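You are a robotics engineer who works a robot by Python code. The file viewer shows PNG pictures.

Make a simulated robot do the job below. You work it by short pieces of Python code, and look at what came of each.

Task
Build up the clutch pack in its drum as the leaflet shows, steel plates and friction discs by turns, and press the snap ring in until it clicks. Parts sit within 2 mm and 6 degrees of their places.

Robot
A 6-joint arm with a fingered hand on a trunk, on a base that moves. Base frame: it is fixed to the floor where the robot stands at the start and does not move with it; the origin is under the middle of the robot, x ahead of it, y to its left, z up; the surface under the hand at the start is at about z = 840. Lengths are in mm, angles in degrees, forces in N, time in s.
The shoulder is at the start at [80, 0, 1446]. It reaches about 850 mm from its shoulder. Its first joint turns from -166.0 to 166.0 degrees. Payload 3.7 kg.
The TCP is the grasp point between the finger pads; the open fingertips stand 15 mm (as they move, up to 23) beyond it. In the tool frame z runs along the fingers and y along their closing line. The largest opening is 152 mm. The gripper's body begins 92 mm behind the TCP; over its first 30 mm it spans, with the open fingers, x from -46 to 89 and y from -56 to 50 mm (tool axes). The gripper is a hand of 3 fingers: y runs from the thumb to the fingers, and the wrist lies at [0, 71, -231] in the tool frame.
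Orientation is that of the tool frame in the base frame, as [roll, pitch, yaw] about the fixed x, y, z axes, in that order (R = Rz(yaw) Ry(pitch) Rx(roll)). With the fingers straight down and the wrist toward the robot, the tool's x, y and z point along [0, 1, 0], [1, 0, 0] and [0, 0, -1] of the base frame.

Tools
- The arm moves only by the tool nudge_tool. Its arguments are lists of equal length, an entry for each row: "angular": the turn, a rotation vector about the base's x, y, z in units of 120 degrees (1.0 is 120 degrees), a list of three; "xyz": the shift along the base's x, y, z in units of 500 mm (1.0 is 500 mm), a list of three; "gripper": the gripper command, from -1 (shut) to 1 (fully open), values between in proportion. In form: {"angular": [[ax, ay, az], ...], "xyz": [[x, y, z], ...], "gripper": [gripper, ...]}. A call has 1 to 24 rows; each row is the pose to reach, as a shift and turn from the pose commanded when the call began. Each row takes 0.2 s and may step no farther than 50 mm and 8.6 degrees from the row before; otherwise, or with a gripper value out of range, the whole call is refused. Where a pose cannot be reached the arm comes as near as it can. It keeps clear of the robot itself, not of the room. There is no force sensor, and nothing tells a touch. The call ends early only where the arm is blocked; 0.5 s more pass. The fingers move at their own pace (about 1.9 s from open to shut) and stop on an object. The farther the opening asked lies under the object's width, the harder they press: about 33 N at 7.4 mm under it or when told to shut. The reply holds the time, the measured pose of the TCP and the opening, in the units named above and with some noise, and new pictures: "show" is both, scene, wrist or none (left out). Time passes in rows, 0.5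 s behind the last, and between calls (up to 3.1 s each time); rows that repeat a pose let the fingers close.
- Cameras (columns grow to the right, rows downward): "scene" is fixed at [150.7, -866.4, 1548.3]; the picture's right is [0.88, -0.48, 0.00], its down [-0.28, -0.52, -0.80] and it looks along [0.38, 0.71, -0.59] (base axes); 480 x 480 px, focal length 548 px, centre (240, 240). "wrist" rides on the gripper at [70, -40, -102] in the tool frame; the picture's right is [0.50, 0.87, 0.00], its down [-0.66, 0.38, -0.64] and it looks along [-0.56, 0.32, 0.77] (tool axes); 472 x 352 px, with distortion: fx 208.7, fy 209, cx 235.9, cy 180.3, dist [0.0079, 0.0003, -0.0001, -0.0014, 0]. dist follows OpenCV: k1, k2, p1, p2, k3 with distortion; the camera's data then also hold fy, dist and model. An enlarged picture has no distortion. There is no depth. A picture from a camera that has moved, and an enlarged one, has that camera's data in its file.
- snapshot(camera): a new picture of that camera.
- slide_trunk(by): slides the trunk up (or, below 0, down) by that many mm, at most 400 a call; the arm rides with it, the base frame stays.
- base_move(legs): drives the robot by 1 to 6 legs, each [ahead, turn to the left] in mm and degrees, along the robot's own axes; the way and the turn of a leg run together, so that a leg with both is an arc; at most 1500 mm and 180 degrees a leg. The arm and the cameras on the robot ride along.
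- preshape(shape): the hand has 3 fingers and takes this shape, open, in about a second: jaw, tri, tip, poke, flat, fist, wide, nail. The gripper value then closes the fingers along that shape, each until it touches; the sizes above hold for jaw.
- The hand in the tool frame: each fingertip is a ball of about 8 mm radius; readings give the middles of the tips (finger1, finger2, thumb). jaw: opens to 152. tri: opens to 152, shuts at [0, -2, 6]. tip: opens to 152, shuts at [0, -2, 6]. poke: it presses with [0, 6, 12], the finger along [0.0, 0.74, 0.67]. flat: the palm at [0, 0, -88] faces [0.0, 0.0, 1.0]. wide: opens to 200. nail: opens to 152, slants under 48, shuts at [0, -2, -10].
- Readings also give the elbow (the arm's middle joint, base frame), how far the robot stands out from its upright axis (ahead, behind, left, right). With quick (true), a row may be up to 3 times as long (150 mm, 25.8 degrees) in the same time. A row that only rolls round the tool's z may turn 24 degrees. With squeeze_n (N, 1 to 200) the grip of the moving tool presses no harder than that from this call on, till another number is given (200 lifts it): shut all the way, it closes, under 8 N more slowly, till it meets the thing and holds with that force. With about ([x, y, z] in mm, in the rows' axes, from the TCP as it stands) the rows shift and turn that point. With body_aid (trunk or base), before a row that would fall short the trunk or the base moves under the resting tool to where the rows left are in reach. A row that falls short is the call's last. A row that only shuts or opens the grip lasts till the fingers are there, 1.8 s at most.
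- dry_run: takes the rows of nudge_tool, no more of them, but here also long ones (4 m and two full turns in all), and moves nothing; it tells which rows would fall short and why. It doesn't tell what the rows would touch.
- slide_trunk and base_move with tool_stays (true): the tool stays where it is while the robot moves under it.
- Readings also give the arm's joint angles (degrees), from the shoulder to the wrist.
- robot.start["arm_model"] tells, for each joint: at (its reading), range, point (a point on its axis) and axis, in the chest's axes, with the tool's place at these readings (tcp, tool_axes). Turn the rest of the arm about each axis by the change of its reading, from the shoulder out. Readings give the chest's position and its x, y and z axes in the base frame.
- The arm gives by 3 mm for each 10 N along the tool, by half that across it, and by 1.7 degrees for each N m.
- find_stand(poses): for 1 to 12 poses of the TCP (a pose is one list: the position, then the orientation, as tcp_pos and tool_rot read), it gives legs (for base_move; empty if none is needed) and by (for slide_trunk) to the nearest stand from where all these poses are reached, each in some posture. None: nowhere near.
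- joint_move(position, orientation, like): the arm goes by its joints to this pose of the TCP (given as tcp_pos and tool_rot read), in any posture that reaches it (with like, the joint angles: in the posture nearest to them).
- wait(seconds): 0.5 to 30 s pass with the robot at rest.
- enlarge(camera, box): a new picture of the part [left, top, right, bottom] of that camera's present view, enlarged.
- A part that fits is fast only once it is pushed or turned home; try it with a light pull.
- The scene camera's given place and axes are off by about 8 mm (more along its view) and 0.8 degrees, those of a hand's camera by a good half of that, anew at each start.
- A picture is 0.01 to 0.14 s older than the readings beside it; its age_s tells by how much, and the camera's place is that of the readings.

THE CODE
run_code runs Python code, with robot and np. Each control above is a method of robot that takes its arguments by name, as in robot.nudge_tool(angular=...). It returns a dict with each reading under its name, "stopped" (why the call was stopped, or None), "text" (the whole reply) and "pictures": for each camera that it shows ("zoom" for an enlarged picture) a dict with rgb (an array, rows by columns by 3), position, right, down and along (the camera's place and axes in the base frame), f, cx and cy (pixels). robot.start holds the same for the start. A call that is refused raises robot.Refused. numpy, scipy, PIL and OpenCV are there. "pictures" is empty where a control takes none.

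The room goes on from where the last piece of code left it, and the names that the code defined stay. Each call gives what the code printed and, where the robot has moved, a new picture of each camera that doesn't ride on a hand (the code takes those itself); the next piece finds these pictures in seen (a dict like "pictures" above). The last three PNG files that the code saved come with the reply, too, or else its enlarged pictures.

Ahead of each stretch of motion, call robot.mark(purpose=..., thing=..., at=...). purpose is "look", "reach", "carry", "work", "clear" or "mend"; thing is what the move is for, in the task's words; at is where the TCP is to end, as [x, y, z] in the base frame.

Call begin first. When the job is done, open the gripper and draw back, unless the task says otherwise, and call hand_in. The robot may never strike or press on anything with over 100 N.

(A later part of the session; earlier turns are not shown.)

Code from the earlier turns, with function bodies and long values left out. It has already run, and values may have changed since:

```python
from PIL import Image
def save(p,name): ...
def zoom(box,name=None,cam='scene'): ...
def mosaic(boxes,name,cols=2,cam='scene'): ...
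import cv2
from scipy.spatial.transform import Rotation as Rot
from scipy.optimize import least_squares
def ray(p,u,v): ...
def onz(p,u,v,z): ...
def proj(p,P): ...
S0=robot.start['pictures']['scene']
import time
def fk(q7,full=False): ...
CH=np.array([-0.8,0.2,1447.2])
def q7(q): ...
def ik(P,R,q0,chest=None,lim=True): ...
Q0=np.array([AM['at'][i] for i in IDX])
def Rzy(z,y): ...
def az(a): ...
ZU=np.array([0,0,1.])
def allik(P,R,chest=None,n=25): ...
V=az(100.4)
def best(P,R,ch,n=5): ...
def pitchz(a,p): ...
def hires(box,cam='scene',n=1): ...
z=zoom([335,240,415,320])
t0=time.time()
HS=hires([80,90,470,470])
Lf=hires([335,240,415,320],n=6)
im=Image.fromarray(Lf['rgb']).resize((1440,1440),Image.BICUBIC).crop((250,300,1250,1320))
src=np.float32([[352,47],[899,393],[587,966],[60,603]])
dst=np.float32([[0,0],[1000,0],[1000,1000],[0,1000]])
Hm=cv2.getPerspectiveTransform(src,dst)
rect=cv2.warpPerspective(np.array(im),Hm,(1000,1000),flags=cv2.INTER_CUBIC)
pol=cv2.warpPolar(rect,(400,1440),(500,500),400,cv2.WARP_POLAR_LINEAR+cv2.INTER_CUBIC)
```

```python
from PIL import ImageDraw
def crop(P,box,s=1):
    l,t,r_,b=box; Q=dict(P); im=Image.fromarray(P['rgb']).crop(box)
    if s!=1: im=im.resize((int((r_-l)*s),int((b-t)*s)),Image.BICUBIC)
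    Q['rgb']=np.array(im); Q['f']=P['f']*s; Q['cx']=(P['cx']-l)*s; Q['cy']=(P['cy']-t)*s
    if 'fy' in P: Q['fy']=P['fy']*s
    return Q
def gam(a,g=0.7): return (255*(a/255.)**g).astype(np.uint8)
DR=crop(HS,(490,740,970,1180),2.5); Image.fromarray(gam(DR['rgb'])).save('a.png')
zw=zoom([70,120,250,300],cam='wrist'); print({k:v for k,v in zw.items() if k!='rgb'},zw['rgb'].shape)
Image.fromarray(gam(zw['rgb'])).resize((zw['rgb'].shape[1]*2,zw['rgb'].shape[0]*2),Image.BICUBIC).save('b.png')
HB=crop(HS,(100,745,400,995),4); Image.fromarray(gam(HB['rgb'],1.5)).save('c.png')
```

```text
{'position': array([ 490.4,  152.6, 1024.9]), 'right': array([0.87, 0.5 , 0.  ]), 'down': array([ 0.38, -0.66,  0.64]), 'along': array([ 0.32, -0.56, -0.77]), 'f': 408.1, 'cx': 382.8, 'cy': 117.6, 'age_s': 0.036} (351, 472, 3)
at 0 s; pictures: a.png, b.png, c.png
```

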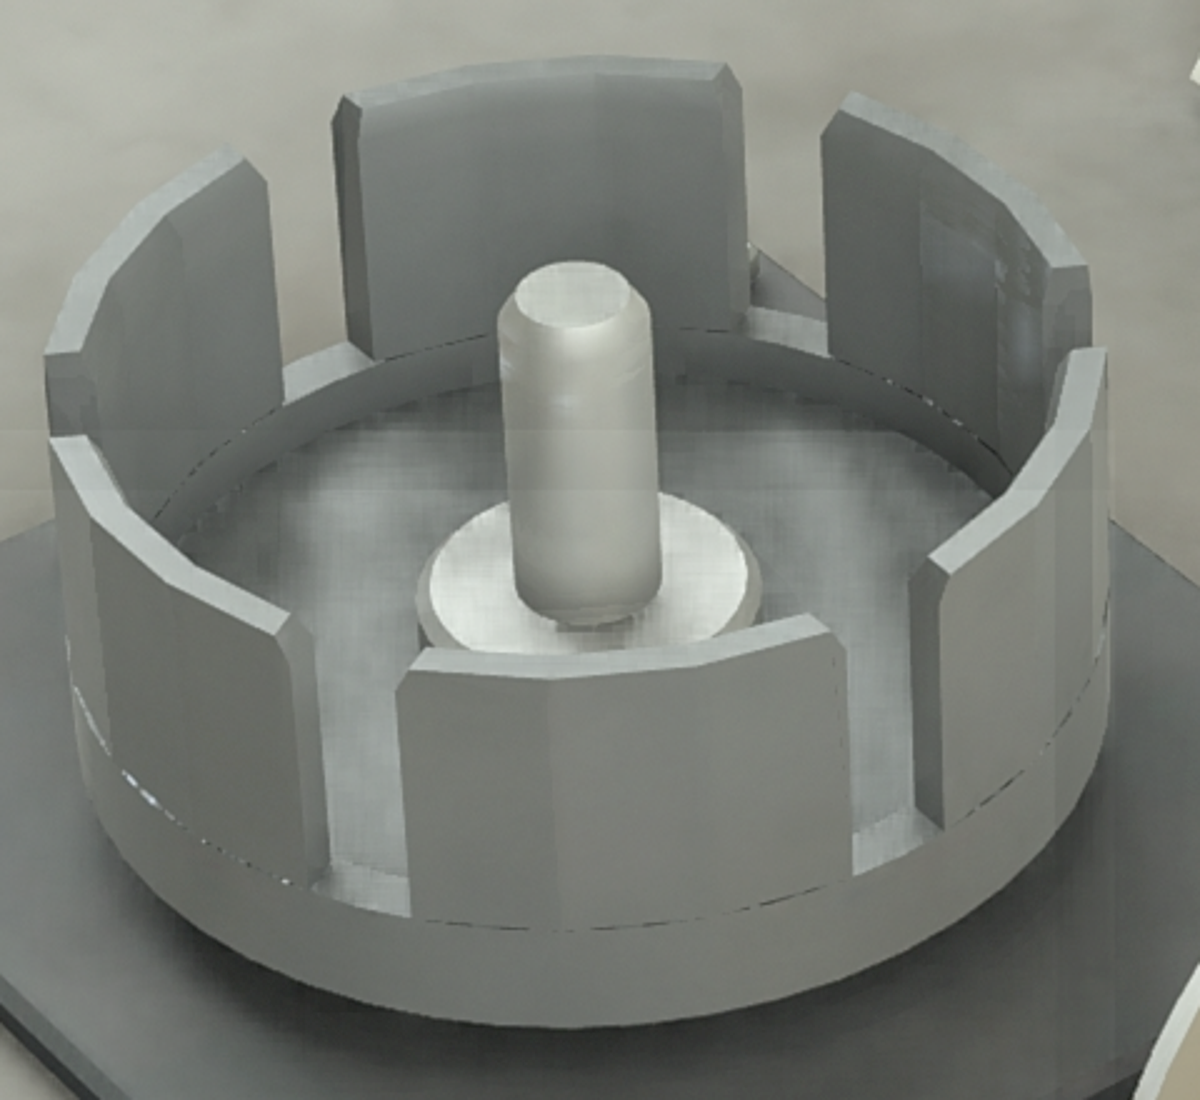

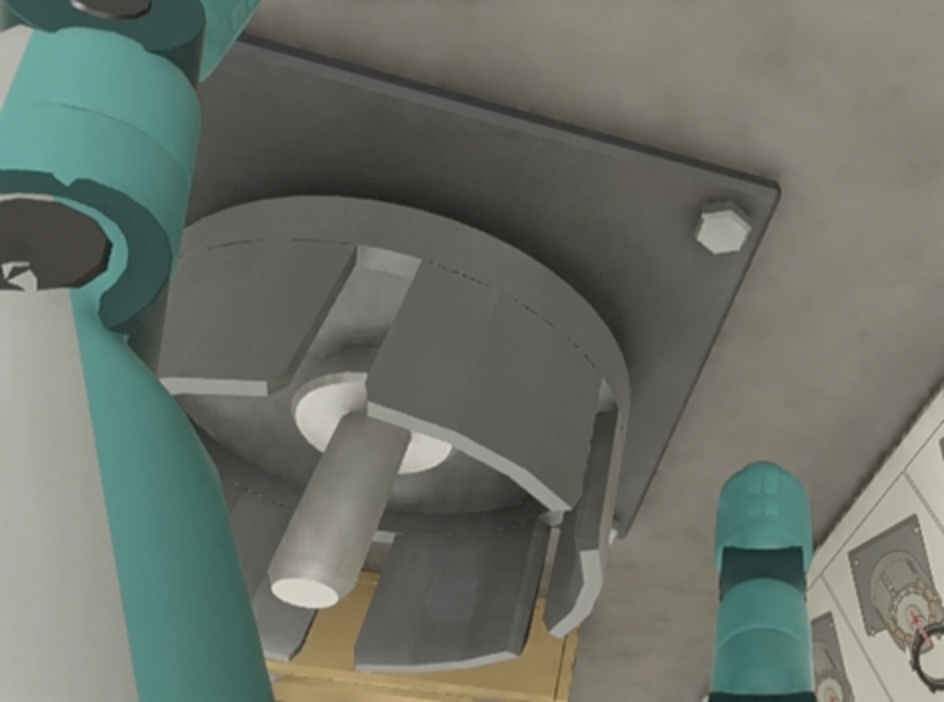

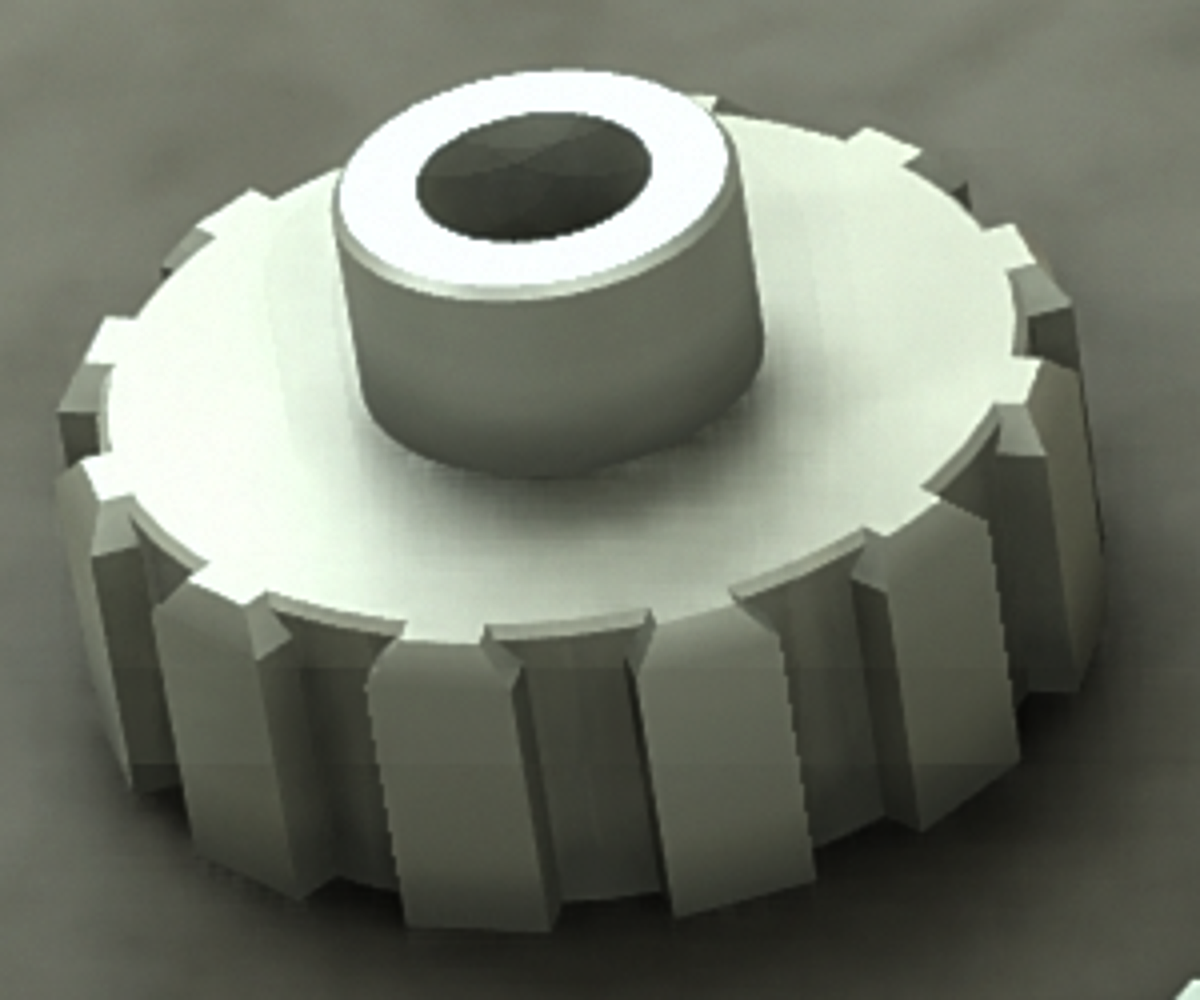

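```python
def rdg(r): return np.array(r['tcp_pos'],float),Rot.from_euler('xyz',r['tool_rot'],degrees=True).as_matrix()
def axes(p): return np.stack([p['right'],p['down'],p['along']],1)
def corr(p,c,kind):
    """c: shift (3, camera axes, mm) and turn (3, camera axes, deg)"""
    A=axes(p); u_,_,vt=np.linalg.svd(A); A=u_@vt
    Q=dict(p); Q['position']=np.array(p['position'])+A@np.array(c[:3])
    B=A@Rot.from_rotvec(np.radians(c[3:6])).as_matrix()
    Q['right'],Q['down'],Q['along']=B.T; return Q
ZW0=crop(zw,(0,0,472,351),2)
def pol3(g,r,a,z): return np.array([g['cx']+r*np.cos(np.radians(g['psi']+a)),g['cy']+r*np.sin(np.radians(g['psi']+a)),z])
def dpt(g,k,s,kind):
    a=60*k
    if kind=='bo': return pol3(g,g['Ro'],a+s*g['a'],g['zsb'])
    if kind=='bi': return pol3(g,g['Ri'],a+s*g['ai'],g['zsb'])
    if kind=='to': return pol3(g,g['Ro'],a+s*g['at'],g['zr'])
    if kind=='ti': return pol3(g,g['Rit'],a+s*g['ati'],g['zr'])
    if kind=='co': return pol3(g,g['Ro'],a+s*g['a'],g['zc'])
    if kind=='ci': return pol3(g,g['Ri'],a+s*g['ai'],g['zc'])
def uvp(g,a,b,z): return np.array([g['cx'],g['cy'],z])+a*az(g['psi']-30)+b*az(g['psi']+60)
def feat(g,f):
    if f[0]=='d': return dpt(g,*f[1:])
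    if f[0]=='shaft': return np.array([g['cx'],g['cy'],g['zs']])
    if f[0]=='bolt': return uvp(g,f[1]*g['bu'],f[2]*g['bv'],g['zbolt'])
    if f[0]=='corner': return uvp(g,f[1]*g['pu'],f[2]*g['pv'],g['zp'])
obsS=[(('d',3,-1,'bo'),313,890),(('d',3,1,'bo'),411,917),(('d',3,-1,'bi'),331,861),(('d',3,-1,'to'),275,637),(('d',3,-1,'ti'),290,613),(('d',3,1,'to'),410,671),(('d',3,1,'ti'),426,648),(('d',3,1,'co'),396,692),(('d',3,-1,'co'),290,664),
(('d',4,-1,'bo'),853,875),(('d',4,1,'bo'),944,829),(('d',4,1,'bi'),916,805),(('d',4,-1,'to'),831,632),(('d',4,-1,'ti'),809,613),(('d',4,1,'to'),950,573),(('d',4,1,'ti'),927,555),(('d',4,-1,'co'),847,652),(('d',4,1,'co'),940,601),(('d',4,1,'ci'),909,579),
(('d',5,-1,'to'),1106,347),(('d',5,-1,'ti'),1072,349),(('d',5,1,'to'),1087,265),(('d',5,1,'ti'),1053,267),
(('d',0,-1,'to'),853,91),(('d',0,-1,'ti'),841,109),(('d',0,-1,'bi'),830,356),(('d',0,1,'to'),727,62),(('d',0,1,'ti'),717,81),(('d',0,1,'bi'),747,333),
(('d',1,-1,'to'),344,94),(('d',1,-1,'ti'),361,109),(('d',1,-1,'bi'),373,359),(('d',1,-1,'bo'),347,342),(('d',1,1,'to'),228,145),(('d',1,1,'ti'),246,159),(('d',1,1,'bi'),284,404),
(('d',2,-1,'to'),46,353),(('d',2,-1,'ti'),82,351),(('d',2,1,'to'),50,437),(('d',2,1,'ti'),86,435),(('shaft',),573,295)]
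obsS2=[(('bolt',-1,1),407,1001),(('bolt',-1,-1),678,1254),(('corner',-1,1),364,1016),(('corner',-1,-1),671,1310),(('corner',1,-1),1105,1082)]
obsW=[(('d',1,1,'bo'),357,245),(('d',1,-1,'bo'),422,261),(('d',1,1,'to'),266,381),(('d',1,1,'ti'),267,394),(('d',1,-1,'to'),369,402),(('d',1,-1,'ti'),368,415),(('d',0,1,'to'),571,506),(('d',0,1,'ti'),560,515),(('d',0,-1,'to'),598,549),(('d',0,-1,'ti'),582,552),(('d',5,1,'to'),562,638),(('d',5,1,'ti'),549,630),(('d',5,-1,'to'),522,657),(('d',5,-1,'ti'),513,652),(('d',4,1,'to'),357,668),(('d',4,-1,'to'),289,660),(('shaft',),305,593),(('bolt',1,1),722,233),(('corner',1,1),779,192)]
G=dict(cx=500,cy=-45,psi=40.4,Ro=71,Ri=64,Rit=66,a=6.5,ai=6.5,at=8,ati=8,zsb=870,zr=914,zc=910,zs=920,bu=78,bv=82,zbolt=850,pu=90,pv=95,zp=845)
OBS=[(DR,'s',obsS,2.),(HS,'s',obsS2,2.),(ZW0,'w',obsW,2.)]
def bundle(G,OBS,extra=None,cs0=np.zeros(6),cw0=np.zeros(6)):
    keys=list(G)
    def f(x):
        g=dict(zip(keys,x[12:])); out=[x[:3]/np.array([5,5,8]),x[3:6]/0.5,x[6:9]/3,x[9:12]/0.3]
        for P,k,ob,sg in OBS:
            Q=corr(P,x[:6] if k=='s' else x[6:12],k)
            out.append(((proj(Q,[feat(g,o[0]) for o in ob])-np.array([o[1:] for o in ob]))/sg).ravel())
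        if extra: out.append(extra(g,x[:6],x[6:12]))
        return np.concatenate(out)
    s=least_squares(f,np.r_[cs0,cw0,[G[k] for k in keys]],loss='soft_l1',f_scale=2)
    sd=np.sqrt(np.diag(np.linalg.pinv(s.jac.T@s.jac)))
    print('rms',np.sqrt(np.mean(s.fun[12:]**2)),'cs',s.x[:6],sd[:6],'cw',s.x[6:12],sd[6:12])
    print({k:(round(v,2),round(e,2)) for k,v,e in zip(keys,s.x[12:],sd[12:])})
    return dict(zip(keys,s.x[12:])),s.x[:6],s.x[6:12],s
G,CS,CW,s=bundle(G,OBS,lambda g,cs,cw:np.array([(g['zp']-845)/3]))
```

```text
rms 1.0046876951262216 cs [ 4.    3.02 -1.09  0.29 -0.61 -0.25] [4.43 2.86 7.68 0.08 0.2  0.16] cw [-0.07 -3.7   1.41 -0.63 -0.32  0.37] [2.87 3.22 2.64 0.17 0.23 0.22]
{'cx': (np.float64(488.3), np.float64(2.83)), 'cy': (np.float64(-66.49), np.float64(3.11)), 'psi': (np.float64(40.42), np.float64(0.25)), 'Ro': (np.float64(69.06), np.float64(0.47)), 'Ri': (np.float64(62.77), np.float64(0.46)), 'Rit': (np.float64(64.6), np.float64(0.45)), 'a': (np.float64(6.01), np.float64(0.08)), 'ai': (np.float64(6.74), np.float64(0.14)), 'at': (np.float64(7.81), np.float64(0.07)), 'ati': (np.float64(8.29), np.float64(0.08)), 'zsb': (np.float64(880.05), np.float64(2.71)), 'zr': (np.float64(920.44), np.float64(2.62)), 'zc': (np.float64(916.6), np.float64(2.63)), 'zs': (np.float64(929.37), np.float64(2.62)), 'bu': (np.float64(76.18), np.float64(0.66)), 'bv': (np.float64(81.29), np.float64(0.76)), 'zbolt': (np.float64(858.11), np.float64(2.81)), 'pu': (np.float64(87.63), np.float64(0.69)), 'pv': (np.float64(92.91), np.float64(0.78)), 'zp': (np.float64(849.95), np.float64(2.79))}
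at 0 s; pictures: none, as the robot has not moved
```

```python
def fitgen(g0,model,obs,fixed={},verbose=True):
    keys=[k for k in g0 if k not in fixed]
    def f(x):
        g=dict(g0); g.update(zip(keys,x)); g.update(fixed)
        return np.concatenate([(proj(P,[model(g,o[0]) for o in ob])-np.array([o[1:] for o in ob])).ravel()/sg for P,ob,sg in obs])
    s=least_squares(f,[g0[k] for k in keys],loss='soft_l1',f_scale=2)
    g=dict(g0); g.update(zip(keys,s.x)); g.update(fixed)
    if verbose: print('rms %.2f'%np.sqrt(np.mean(s.fun**2)),{k:round(float(v),2) for k,v in g.items()})
    return g
def hubpt(g,f):
    if f[0]=='boss': return np.array([g['cx'],g['cy'],g['z0']+g['hb']])
    k,s,kind=f; e=az(g['psi']+30*k); n=az(g['psi']+30*k+90); c=np.array([g['cx'],g['cy'],g['z0']])
    r,w,h=dict(b=(g['Rt'],g['w'],0),c=(g['Rt'],g['w'],g['hc']),t=(g['Rtt'],g['wt'],g['h']),r=(g['Rr'],g['wr'],0),tr=(g['Rrt'],g['wt'],g['h']))[kind]
    return c+r*e+s*w*n+h*ZU
obH=[((0,-1,'b'),406,927),((0,1,'b'),551,932),((0,-1,'c'),368,678),((0,1,'c'),512,684),((0,-1,'t'),398,640),((0,1,'t'),479,643),((0,1,'r'),562,901),
((1,-1,'b'),675,916),((1,1,'b'),815,879),((1,-1,'c'),639,666),((1,1,'c'),779,634),((1,-1,'t'),654,622),((1,1,'t'),735,604),((1,-1,'tr'),649,608),((1,1,'tr'),730,592),((0,1,'tr'),486,626),((0,-1,'tr'),405,621),
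((2,-1,'b'),920,829),((2,1,'b'),1020,756),((2,-1,'c'),886,590),((2,1,'c'),987,520),((2,-1,'t'),884,537),((2,1,'t'),941,499),((2,-1,'r'),885,812),
((3,-1,'b'),1078,691),((3,-1,'c'),1046,455),((3,-1,'t'),1025,404),((3,1,'t'),1041,358),((4,-1,'c'),1072,305),((4,-1,'t'),1035,263),((4,1,'t'),1013,224),((5,-1,'t'),921,151),((5,1,'t'),868,127),
((-1,1,'b'),301,897),((-1,1,'c'),257,660),((-1,-1,'c'),156,605),((-1,1,'t'),248,605),((-1,-1,'t'),190,576),((-2,1,'b'),132,793),((-2,1,'c'),92,556),((-2,1,'t'),100,500),((-2,-1,'t'),84,459),((-3,1,'c'),58,412),((-3,1,'t'),86,363),((-3,-1,'t'),107,317),((-4,1,'t'),196,226),((-4,-1,'t'),250,190),(('boss',),534,176)]
HUB=fitgen(dict(cx=370,cy=70,z0=844,psi=250,Rt=45,w=6,hc=26,Rtt=42,wt=3.5,h=30,Rr=40,wr=6,Rrt=40,hb=48),hubpt,[(corr(HB,CS,'s'),obH,3.)],fixed=dict(z0=844))
Q=corr(HB,CS,'s')
for uv in [(417,190),(651,165),(338,200),(730,155)]: print(np.linalg.norm(onz(Q,*uv,844+HUB['hb'])[:2]-[HUB['cx'],HUB['cy']]))
PI=crop(HS,(590,430,930,640),3.5); Image.fromarray(gam(PI['rgb'],1.5)).save('a.png')
RK=crop(HS,(840,940,1940,2040),1); save(RK,'b.png')
RK2=crop(HS,(1540,1500,2140,2200),1.6); Image.fromarray(gam(RK2['rgb'],0.7)).save('c.png')
```

```text
rms 0.65 {'cx': 373.92, 'cy': 99.47, 'z0': 844.0, 'psi': 237.63, 'Rt': 44.57, 'w': 6.39, 'hc': 26.38, 'Rtt': 42.45, 'wt': 3.52, 'h': 29.55, 'Rr': 40.25, 'wr': 6.29, 'Rrt': 40.13, 'hb': 49.39}
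10.180486544386392
10.168256796415434
17.02882120596569
17.06390924734583
at 0 s; pictures: a.png, b.png, c.png
```

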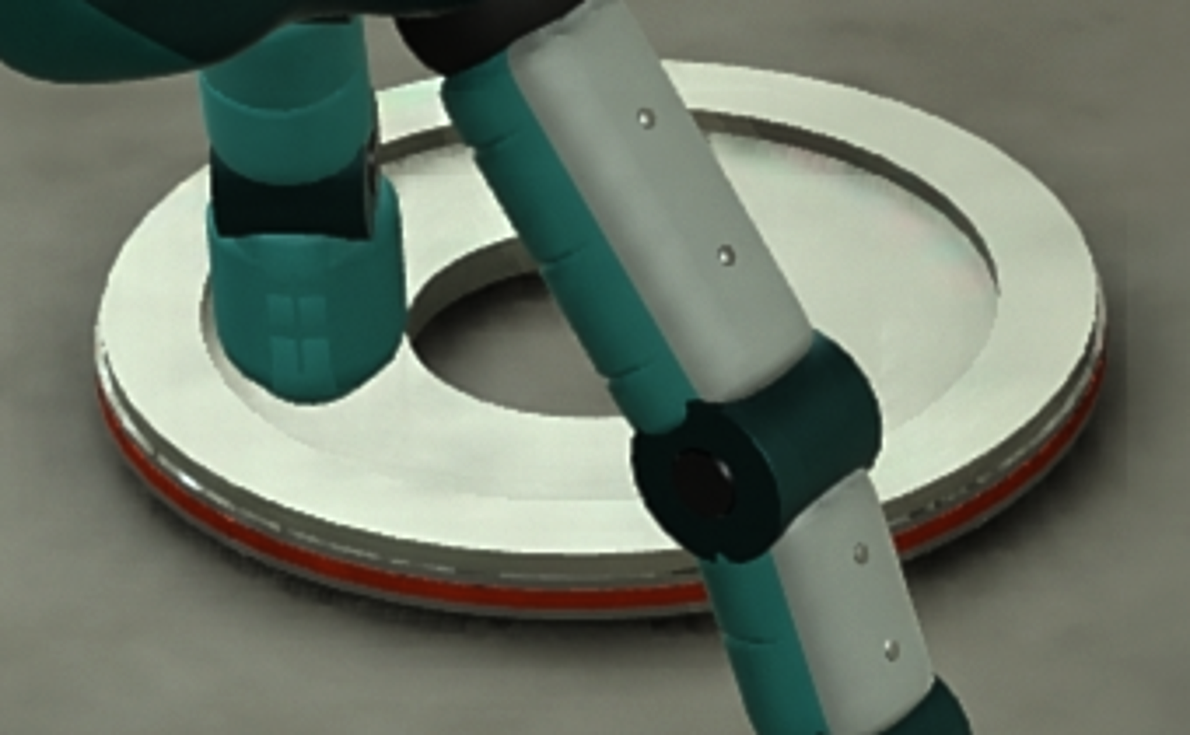

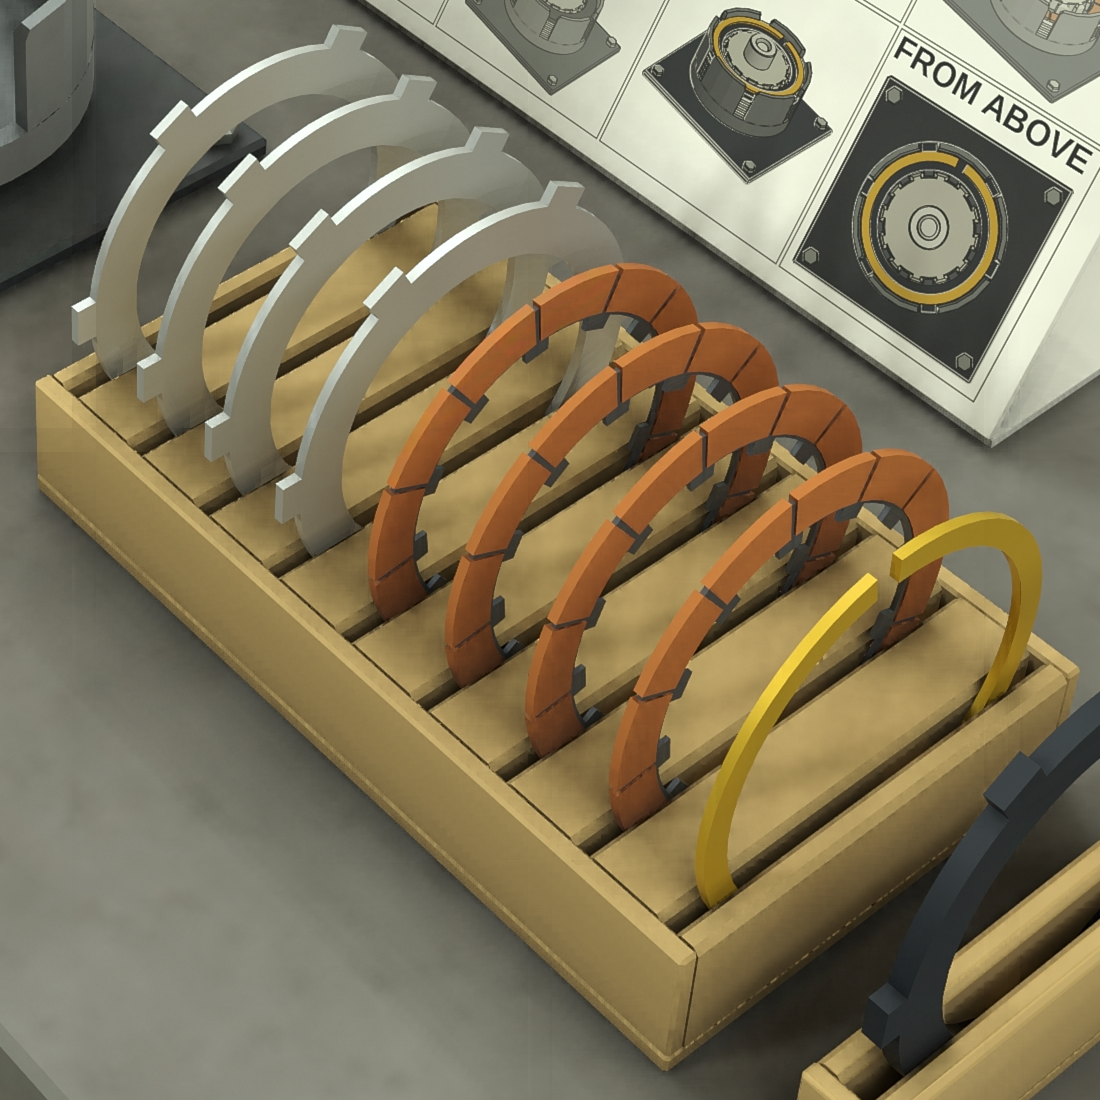

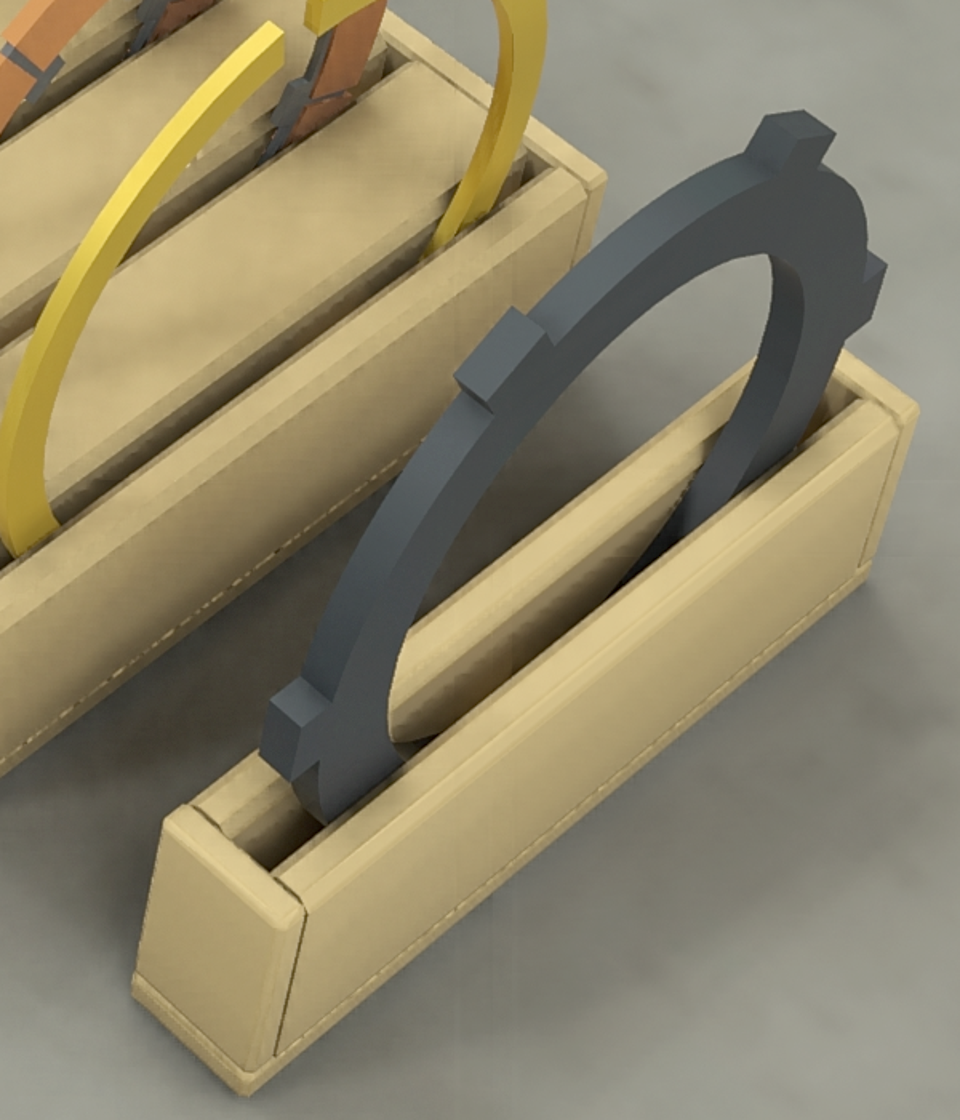

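```python
from scipy.ndimage import map_coordinates, gaussian_filter
# ---- models: edges = list of (P0,P1) segments in the object's frame (z = axis); occ = occupancy function
def arc(r,z,a0,a1,step=3):
    n=max(1,int(np.ceil(abs(a1-a0)/step))); a=np.radians(np.linspace(a0,a1,n+1)); P=np.stack([r*np.cos(a),r*np.sin(a),np.full(n+1,z)],1); return list(zip(P[:-1],P[1:]))
def seg(p,q,n=1):
    P=np.linspace(np.array(p,float),np.array(q,float),n+1); return list(zip(P[:-1],P[1:]))
def loc(a,r,w,z): return r*az(a)+w*az(a+90)+z*ZU
def steel_edges(g):
    E=[]; t=g['t']/2; w=g['w']; rb=np.sqrt(g['Ro']**2-w*w); da=np.degrees(np.arcsin(w/g['Ro']))
    for z in(-t,t):
        E+=arc(g['Ri'],z,0,360,4)
        for k in range(6):
            a=60*k; A=np.linspace(a+da,a+60-da,13)
            for i in range(12): E+=seg(loc(A[i],g['Ro'],0,z),loc(A[i+1],g['Ro'],0,z))
            E+=seg(loc(a,g['Rt'],-w,z),loc(a,g['Rt'],w,z),4)
            for s in(-1,1): E+=seg(loc(a,rb,s*w,z),loc(a,g['Rt'],s*w,z),3)
    for k in range(6):
        for s in(-1,1): E+=seg(loc(60*k,g['Rt'],s*w,-t),loc(60*k,g['Rt'],s*w,t),1)
    return np.array(E)
def fold(P,pitch,off=0):
    r=np.hypot(P[...,0],P[...,1]); a=np.radians((np.degrees(np.arctan2(P[...,1],P[...,0]))-off+pitch/2)%pitch-pitch/2); return r,r*np.cos(a),r*np.sin(a)
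def steel_occ(g,P,m=0.15):
    r,x,y=fold(P,60); return (abs(P[...,2])<g['t']/2-m)&(r>g['Ri']+m)&((r<g['Ro']-m)|((x<g['Rt']-m)&(abs(y)<g['w']-m)))
def fric_edges(g):
    E=[]; t=g['t']/2; w=g['w']; tc=g['tc']/2
    for z in(-t,t): E+=arc(g['Ri'],z,0,360,4)+arc(g['Ro'],z,0,360,4)
    for k in range(12):
        a=30*k
        for z in(-tc,tc):
            E+=seg(loc(a,g['Rt'],-w,z),loc(a,g['Rt'],w,z),3)
            for s in(-1,1): E+=seg(loc(a,g['Ri']-1,s*w,z),loc(a,g['Rt'],s*w,z),2)
    return np.array(E)
def fric_occ(g,P,m=0.15):
    r,x,y=fold(P,30); return ((abs(P[...,2])<g['t']/2-m)&(r>g['Ri']+m)&(r<g['Ro']-m))|((abs(P[...,2])<g['tc']/2-m)&(x>g['Rt']+m)&(r<g['Ro']-m)&(abs(y)<g['w']-m))
def snap_edges(g):
    E=[]; t=g['t']/2
    for z in(-t,t):
        for r in(g['Ri'],g['Ro']):
            A=np.linspace(g['gap'],360-g['gap'],90)
            for i in range(89): E+=seg(loc(A[i],r,0,z),loc(A[i+1],r,0,z))
        for s in(-1,1): E+=seg(loc(s*g['gap'],g['Ri'],0,z),loc(s*g['gap'],g['Ro'],0,z),4)
    for s in(-1,1):
        for r in(g['Ri'],g['Ro']): E+=seg(loc(s*g['gap'],r,0,-t),loc(s*g['gap'],r,0,t),2)
    return np.array(E)
def snap_occ(g,P,m=0.15):
    r=np.hypot(P[...,0],P[...,1]); return (abs(P[...,2])<g['t']/2-m)&(r>g['Ri']+m)&(r<g['Ro']-m)&(abs(np.degrees(np.arctan2(P[...,1],P[...,0])))>g['gap']+.2)
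MOD=dict(steel=(steel_edges,steel_occ),fric=(fric_edges,fric_occ),snap=(snap_edges,snap_occ))
class Obj:
    def __init__(s,kind,g,p,R): s.kind=kind; s.g=dict(g); s.p=np.array(p,float); s.R=np.array(R,float)
    def edges(s): return MOD[s.kind][0](s.g)@s.R.T+s.p
    def occ(s,P): return MOD[s.kind][1](s.g,(P-s.p)@s.R)
    def copy(s): return Obj(s.kind,s.g,s.p,s.R)
def visible(M,cam,occs,L=200):
    d=np.array(cam['position'])-M; n=np.linalg.norm(d,axis=1,keepdims=True); d=d/n
    ts=np.r_[np.arange(0.4,10,0.4),np.arange(10,L,0.9)]; P=M[:,None]+d[:,None]*ts[None,:,None]; ok=ts[None]<n-15
    v=np.ones(len(M),bool)
    for o in occs: v&=~((o.occ(P) if hasattr(o,'occ') else o(P))&ok).any(1)
    return v
def overlay(cam,objs,occs=None,box=None,s=1,g=1,pts=None,col=(255,0,0)):
    C=crop(cam,box or (0,0,cam['rgb'].shape[1],cam['rgb'].shape[0]),s); im=np.ascontiguousarray(gam(C['rgb'],g))
    for o in objs:
        E=o.edges(); v=visible(E.mean(1),cam,occs if occs is not None else objs); E=E[v]
        if not len(E): continue
        a=proj(C,E[:,0])-.5; b=proj(C,E[:,1])-.5
        for p,q in zip(a,b):
            if max(abs(p).max(),abs(q).max())<1e4:
                p2=p*.8+q*.2; q2=p*.2+q*.8
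                cv2.line(im,tuple((p2*16).astype(int).tolist()),tuple((q2*16).astype(int).tolist()),col,1,cv2.LINE_AA,4)
    if pts is not None:
        for p in proj(C,pts)-.5: cv2.drawMarker(im,tuple(np.round(p).astype(int).tolist()),(0,255,255),cv2.MARKER_CROSS,9,1)
    return im
def prep(cam):
    if '_f' not in cam or cam['_f'].shape!=cam['rgb'].shape: cam['_f']=gaussian_filter(np.sqrt(cam['rgb'].astype(float)*255+400),(0.7,0.7,0))
    return cam['_f']
def match(cam,E,rng,thr=2.0):
    """for each segment: the strongest near edge along its normal; gives pixel, normal, weight"""
    im=prep(cam); a=proj(cam,E[:,0]); b=proj(cam,E[:,1]); t=b-a; L=np.linalg.norm(t,axis=1); t=t/np.maximum(L,1e-6)[:,None]; n=np.stack([-t[:,1],t[:,0]],1); m=proj(cam,E.mean(1))
    ss=np.arange(-rng-1,rng+1.01,0.5); prof=0
    for k in(-.3,-.15,0,.15,.3):
        P=(m+t*L[:,None]*k)[:,None]+n[:,None]*ss[None,:,None]-.5
        prof=prof+np.stack([map_coordinates(im[...,c],[P[...,1],P[...,0]],order=1,mode='nearest') for c in range(3)],-1)/5
    gr=np.linalg.norm(prof[:,2:]-prof[:,:-2],axis=-1)/np.sqrt(3); sc=ss[1:-1]
    pk=np.zeros_like(gr,bool); pk[:,1:-1]=(gr[:,1:-1]>=gr[:,:-2])&(gr[:,1:-1]>gr[:,2:])&(gr[:,1:-1]>thr)
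    score=pk*np.minimum(gr,4*thr)**0.7*np.exp(-.5*(sc/(0.6*rng))**2); j=np.clip(score.argmax(1),1,len(sc)-2); i=np.arange(len(j))
    g0,g1,g2=gr[i,j-1],gr[i,j],gr[i,j+1]; off=sc[j]+0.5*np.clip(0.5*(g0-g2)/np.minimum(g0-2*g1+g2,-1e-6),-1,1)
    H,W=im.shape[:2]; ok=(score.max(1)>0)&(L>1.5)&(m[:,0]>3)&(m[:,0]<W-3)&(m[:,1]>3)&(m[:,1]<H-3)&(((E.mean(1)-cam['position'])@cam['along'])>20)
    if 'mask' in cam:
        mi=np.clip(m.astype(int),0,[W-1,H-1]); ok&=~cam['mask'][mi[:,1],mi[:,0]]
    return m+n*off[:,None],n,ok*np.minimum(g1/(3*thr),1)
def efit(o,cams,occs=(),free=(),rngs=(10,6,4,3,2),sp=(5,5,5),sr=(3,3,3),prior=None,verbose=True,thr=2.0):
    """fit pose (and the dims in free); sp, sr: prior spread in the object's own axes (mm, deg)"""
    o0=prior or o.copy(); o=o.copy()
    def mk(x):
        q=o0.copy(); q.g=dict(o.g); q.p=o0.p+o0.R@x[:3]; q.R=o0.R@Rot.from_rotvec(np.radians(x[3:6])).as_matrix()
        for k,v in zip(free,x[6:]): q.g[k]=v
        return q
    x=np.r_[o0.R.T@(o.p-o0.p),np.degrees(Rot.from_matrix(o0.R.T@o.R).as_rotvec()),[o.g[k] for k in free]]; gi=x[6:].copy()
    for rng in rngs:
        cur=mk(x); E=cur.edges(); ms=[]
        for c in cams:
            v=np.where(visible(E.mean(1),c,[cur]+list(occs)))[0]
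            if len(v)==0: continue
            px,n,w=match(c,E[v],rng,thr); k=w>0; ms.append((c,v[k],px[k],n[k],w[k]))
        def f(x):
            M=mk(x).edges().mean(1) if free else MO@mk(x).R.T+mk(x).p
            return np.concatenate([((proj(c,M[v])-px)*n).sum(1)*w for c,v,px,n,w in ms if len(v)]+[x[:3]/np.array(sp),x[3:6]/np.array(sr),(x[6:]-gi)/2])
        MO=MOD[cur.kind][0](cur.g).mean(1); nd=sum(len(m[1]) for m in ms); fs=max(0.6,rng/4)
        def rho(z):
            r=np.stack([np.log1p(z),1/(1+z),-1/(1+z)**2]); r[0,nd:]=z[nd:]; r[1,nd:]=1; r[2,nd:]=0; return r
        s=least_squares(f,x,loss=rho,f_scale=fs,max_nfev=20); x=s.x
    r=s.fun[:nd]; q=mk(x); q.sd=np.sqrt(np.diag(np.linalg.pinv(s.jac.T@s.jac)))*0.7; q.inl=(abs(r)<0.8).sum()
    if verbose: print(o.kind,'n',[len(m[1]) for m in ms],'inl',q.inl,'p',q.p,'dx',x[:6],'sd',q.sd[:6],{k:round(float(q.g[k]),2) for k in free})
    return q
SC=corr(HS,CS,'s'); U=az(G['psi']-30); V=az(G['psi']+60)
RUP=np.stack([U,ZU,-V],1)   # ring axes in the rack: x away, y up, z to the right
# first guesses from picked corners
def tabpt(g,f):
    R=RUP@Rot.from_euler('xyz',[g['rx'],g['ry'],g['rz']],degrees=True).as_matrix()
    return np.array([g['x'],g['y'],g['z']])+R@loc(f[0],g['Rt'],f[1]*g['w'],f[2]*g['t']/2)
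RKc=corr(RK,CS,'s')
g=fitgen(dict(x=520,y=-320,z=910,rx=0,ry=0,rz=0,Rt=69,w=6,t=3),tabpt,[(RKc,[((180,1,1),283,524),((180,-1,1),283,490),((180,-1,-1),275,484),((120,1,-1),363,302),((120,1,1),371,309),((120,-1,-1),397,267),((120,-1,1),404,274),((60,1,-1),549,181),((60,1,1),557,188),((60,-1,1),584,186)],1.)],fixed=dict(Rt=68.5,ry=0,rx=0))
def rackpt(g,f): return np.array([g['x'],g['y'],844])+f[0]*g['W']*az(g['a'])-f[1]*g['L']*az(g['a']+90)+f[2]*g['H']*ZU
gr=fitgen(dict(x=450,y=-240,a=10,W=145,L=260,H=45),rackpt,[(RKc,[((0,0,0),37,487),((0,1,0),668,1072),((0,0,1),36,380),((0,1,1),690,960),((1,1,1),1081,672)],1.)])
```

```text
rms 0.92 {'x': 553.89, 'y': -316.53, 'z': 899.09, 'rx': 0.0, 'ry': 0.0, 'rz': -0.06, 'Rt': 68.5, 'w': 6.47, 't': 3.16}
rms 1.70 {'x': 455.39, 'y': -243.03, 'a': 10.59, 'W': 147.14, 'L': 257.94, 'H': 43.43}
at 0 s; pictures: none, as the robot has not moved
```

```python
def slotc(i,z,gr=gr): return np.array([gr['x'],gr['y'],z])+gr['W']/2*az(gr['a'])-(gr['L']/2+(i-4)*29.65)*az(gr['a']+90)
def rackocc(P):
    d=P-np.array([gr['x'],gr['y'],844]); u=d@az(gr['a']); v=-d@az(gr['a']+90)
    return (u>0)&(u<gr['W'])&(v>0)&(v<gr['L']+120)&(d[...,2]<gr['H']+1.5)
GS=dict(Ro=61,Ri=46.5,Rt=67.6,w=6.4,t=3); GF=dict(Ro=60.5,Ri=46.5,Rt=41.5,w=4,t=4,tc=2); GR=dict(Ro=61,Ri=53,t=4,gap=4)
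Rz=lambda a: Rot.from_euler('z',a,degrees=True).as_matrix()
rings=[Obj('steel',GS,slotc(i,907.5),RUP) for i in range(4)]+[Obj('fric',GF,slotc(i,907.5),RUP) for i in range(4,8)]+[Obj('snap',GR,slotc(8,907.5),RUP@Rz(90))]
Image.fromarray(overlay(SC,rings,rings+[rackocc],box=(840,940,1940,2040))).save('a.png')
```

```text
at 0 s; pictures: a.png
```

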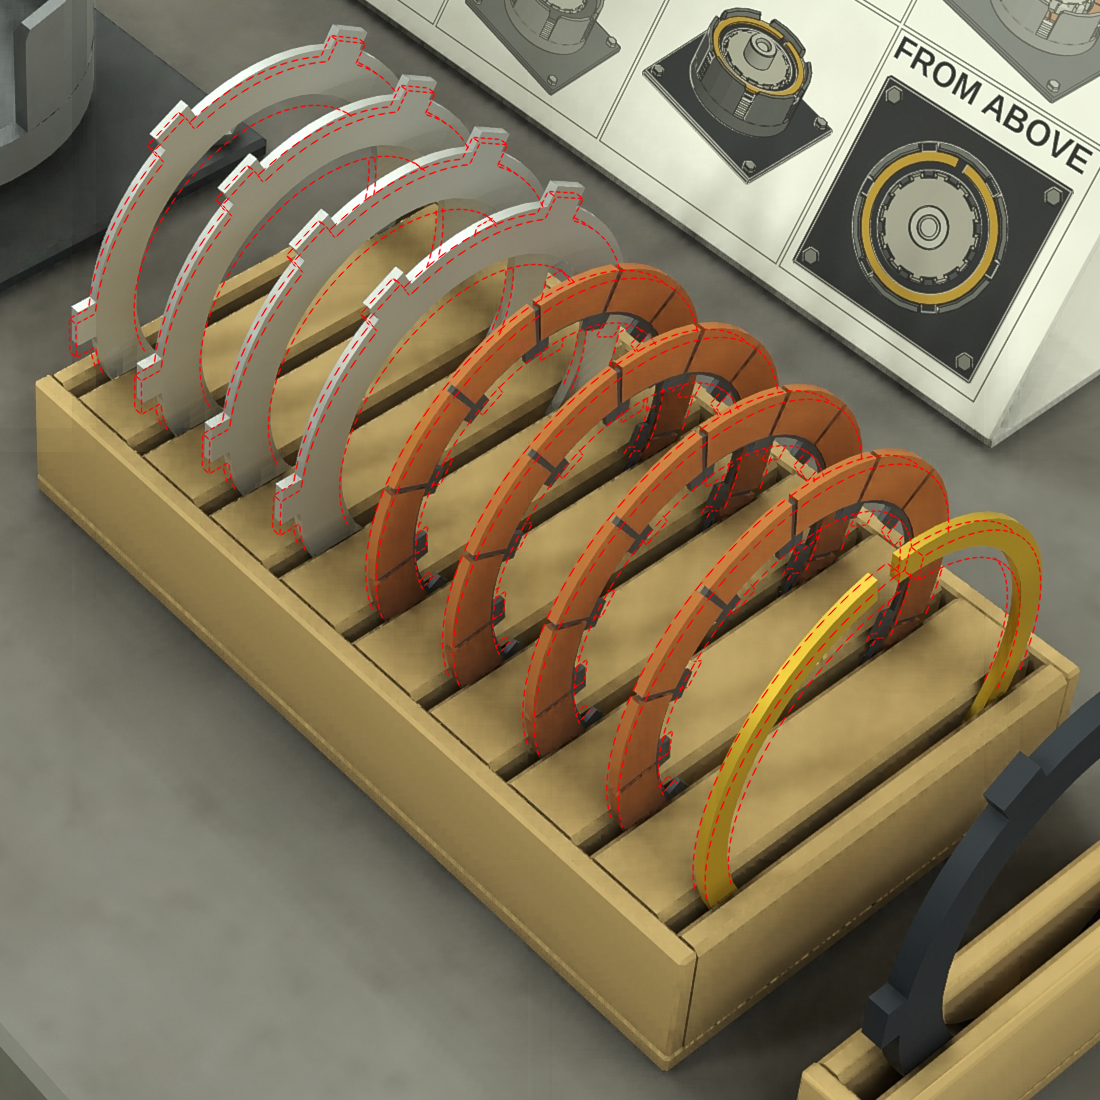

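```python
t0=time.time()
for i,r_ in enumerate(rings): r_.p=r_.p+ZU*(3 if i<4 else 1.5)
for it in range(2):
    for i in range(8,-1,-1):
        o=rings[i]; fr=dict(steel=('Ro','Ri','Rt','w','t'),fric=('Ro','Ri','Rt','w','t'),snap=('Ro','Ri','t','gap'))[o.kind]
        rings[i]=efit(o,[SC],[r_ for j,r_ in enumerate(rings) if i<j<=i+3]+[rackocc],free=fr if it else (),sp=(3,3,0.05),sr=(1,0.3,2),rngs=(8,5,3) if it==0 else (4,3,2),verbose=it==1)
print(time.time()-t0)
Image.fromarray(overlay(SC,rings,rings+[rackocc],box=(840,940,1940,2040))).save('a.png')
```

```text
snap n [163] inl 162 p [ 573.24 -472.86  910.54] dx [-1.43 -0.79  0.    0.15  0.11  0.04] sd [0.16 0.07 0.03 0.05 0.06 0.18] {'Ro': 61.38, 'Ri': 53.43, 't': 2.97, 'gap': 3.85}
fric n [197] inl 181 p [ 567.8  -443.71  910.03] dx [ 0.45 -0.6   0.    0.27  0.13 -0.27] sd [0.07 0.13 0.03 0.06 0.05 0.16] {'Ro': 60.67, 'Ri': 47.35, 'Rt': 42.0, 'w': 2.97, 't': 3.02}
fric n [176] inl 160 p [ 562.44 -414.55  910.06] dx [ 0.46 -0.72  0.    0.1   0.18 -0.02] sd [0.07 0.14 0.03 0.07 0.05 0.24] {'Ro': 60.68, 'Ri': 47.34, 'Rt': 41.81, 'w': 4.21, 't': 3.06}
fric n [183] inl 153 p [ 556.82 -385.43  910.93] dx [0.3  0.03 0.   0.44 0.06 0.67] sd [0.08 0.17 0.03 0.08 0.08 0.2 ] {'Ro': 60.37, 'Ri': 46.92, 'Rt': 41.39, 'w': 4.07, 't': 3.03}
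fric n [181] inl 157 p [ 551.66 -356.24  910.23] dx [ 0.25 -0.32  0.    0.27  0.28 -0.93] sd [0.07 0.11 0.03 0.07 0.06 0.2 ] {'Ro': 60.66, 'Ri': 47.3, 'Rt': 41.82, 'w': 4.65, 't': 3.07}
steel n [185] inl 181 p [ 546.35 -327.07  911.5 ] dx [-0.05 -0.05  0.    0.03  0.03 -0.04] sd [0.06 0.11 0.03 0.07 0.05 0.09] {'Ro': 61.25, 'Ri': 46.43, 'Rt': 67.38, 'w': 6.42, 't': 3.07}
steel n [181] inl 178 p [ 540.97 -297.91  911.55] dx [ 0.01  0.06 -0.    0.11  0.01  0.06] sd [0.06 0.1  0.03 0.08 0.05 0.09] {'Ro': 61.25, 'Ri': 46.43, 'Rt': 67.38, 'w': 6.44, 't': 3.07}
steel n [172] inl 164 p [ 535.6  -268.75  911.58] dx [-0.01  0.1  -0.    0.17  0.    0.11] sd [0.08 0.12 0.03 0.1  0.07 0.1 ] {'Ro': 61.26, 'Ri': 46.45, 'Rt': 67.4, 'w': 6.45, 't': 3.1}
steel n [170] inl 165 p [ 530.23 -239.59  911.63] dx [-0.05  0.11 -0.    0.18  0.04  0.07] sd [0.08 0.13 0.03 0.11 0.07 0.1 ] {'Ro': 61.28, 'Ri': 46.42, 'Rt': 67.41, 'w': 6.45, 't': 3.11}
30.52724575996399
at 0 s; pictures: a.png
```

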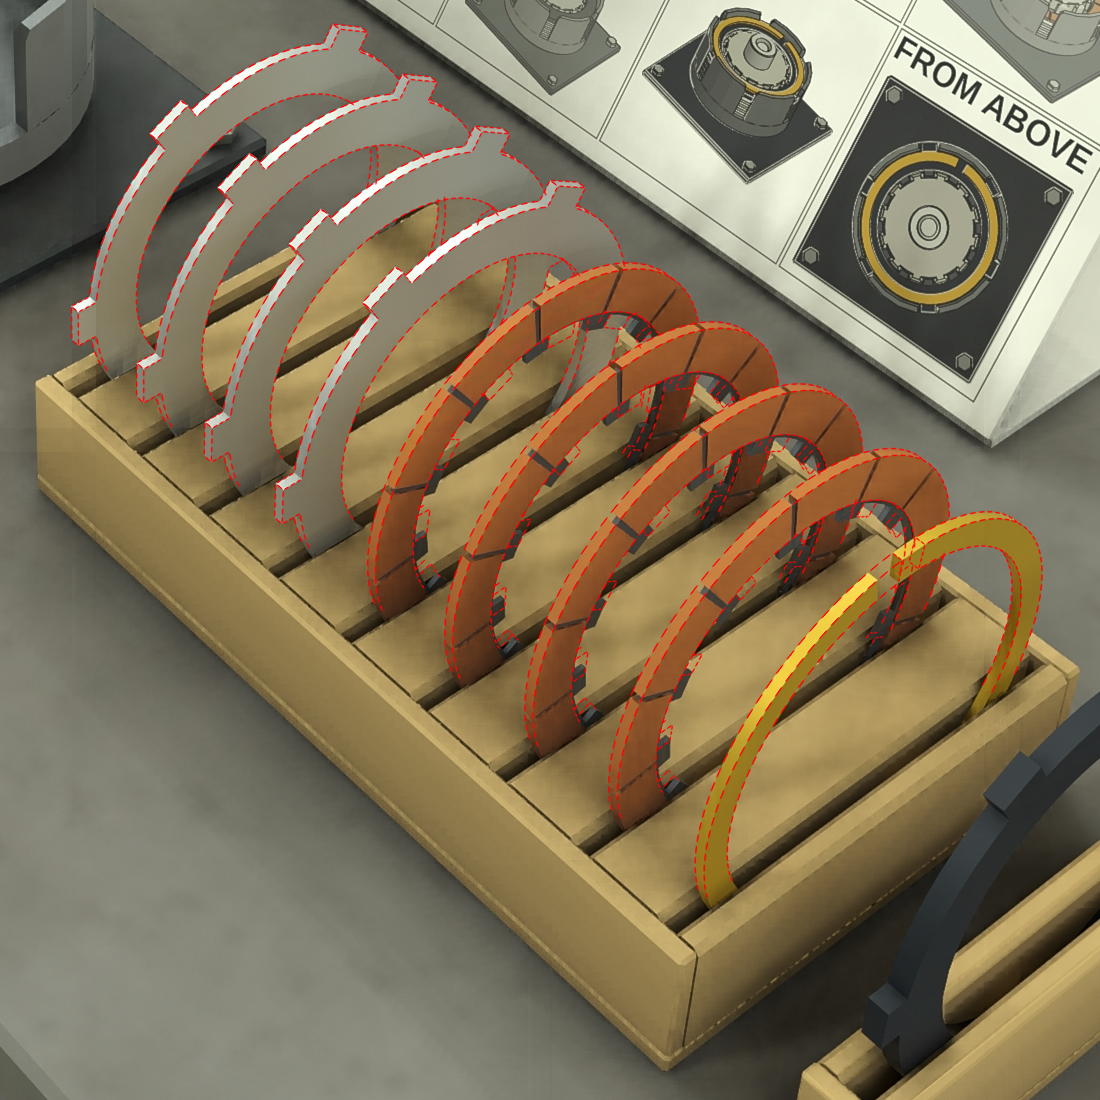

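```python
def fric_edges(g):
    E=[]; t=g['t']/2; w=g['w']; tc=g['tc']/2; gw=g['gw']
    for k in range(12):
        a=30*k
        for z in(-t,t):
            for r in(g['Ri'],g['Ro']):
                A=np.linspace(a+1.5,a+28.5,7)
                for i in range(6): E+=seg(loc(A[i],r,0,z),loc(A[i+1],r,0,z))
            for s in(-1,1): E+=seg(loc(a+s*gw,g['Ri']+1,0,z),loc(a+s*gw,g['Ro']-1,0,z),3)
        for z in(-tc,tc):
            E+=seg(loc(a,g['Rt'],-w,z),loc(a,g['Rt'],w,z),3)
            for s in(-1,1): E+=seg(loc(a,g['Ri']-1.5,s*w,z),loc(a,g['Rt'],s*w,z),2)
    return np.array(E)
MOD['fric']=(fric_edges,fric_occ)
def unwrap(cam,o,z,r0=38,r1=72,a0=0,a1=360,da=0.25,dr=0.2):
    a,r=np.meshgrid(np.radians(np.arange(a0,a1,da)),np.arange(r1,r0,-dr)); P=np.stack([r*np.cos(a),r*np.sin(a),np.full_like(a,z)],-1)@o.R.T+o.p
    uv=proj(cam,P.reshape(-1,3)).reshape(*a.shape,2).astype(np.float32)-.5
    im=cv2.remap(cam['rgb'],uv[...,0],uv[...,1],cv2.INTER_CUBIC)
    for k in np.arange(np.ceil(a0/10)*10,a1,10):
        x=int((k-a0)/da); im[:(12 if k%30==0 else 5),x]=(0,255,255)
        if k%30==0: cv2.putText(im,str(int(k)),(x+2,22),0,0.4,(0,255,255),1)
    return im
Image.fromarray(np.vstack([unwrap(SC,rings[i],1.5,a0=-30,a1=220,da=0.2) for i in range(4,8)]+[unwrap(SC,rings[8],1.5,a0=-120,a1=130,da=0.2)])).save('a.png')
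```

```text
at 0 s; pictures: a.png
```

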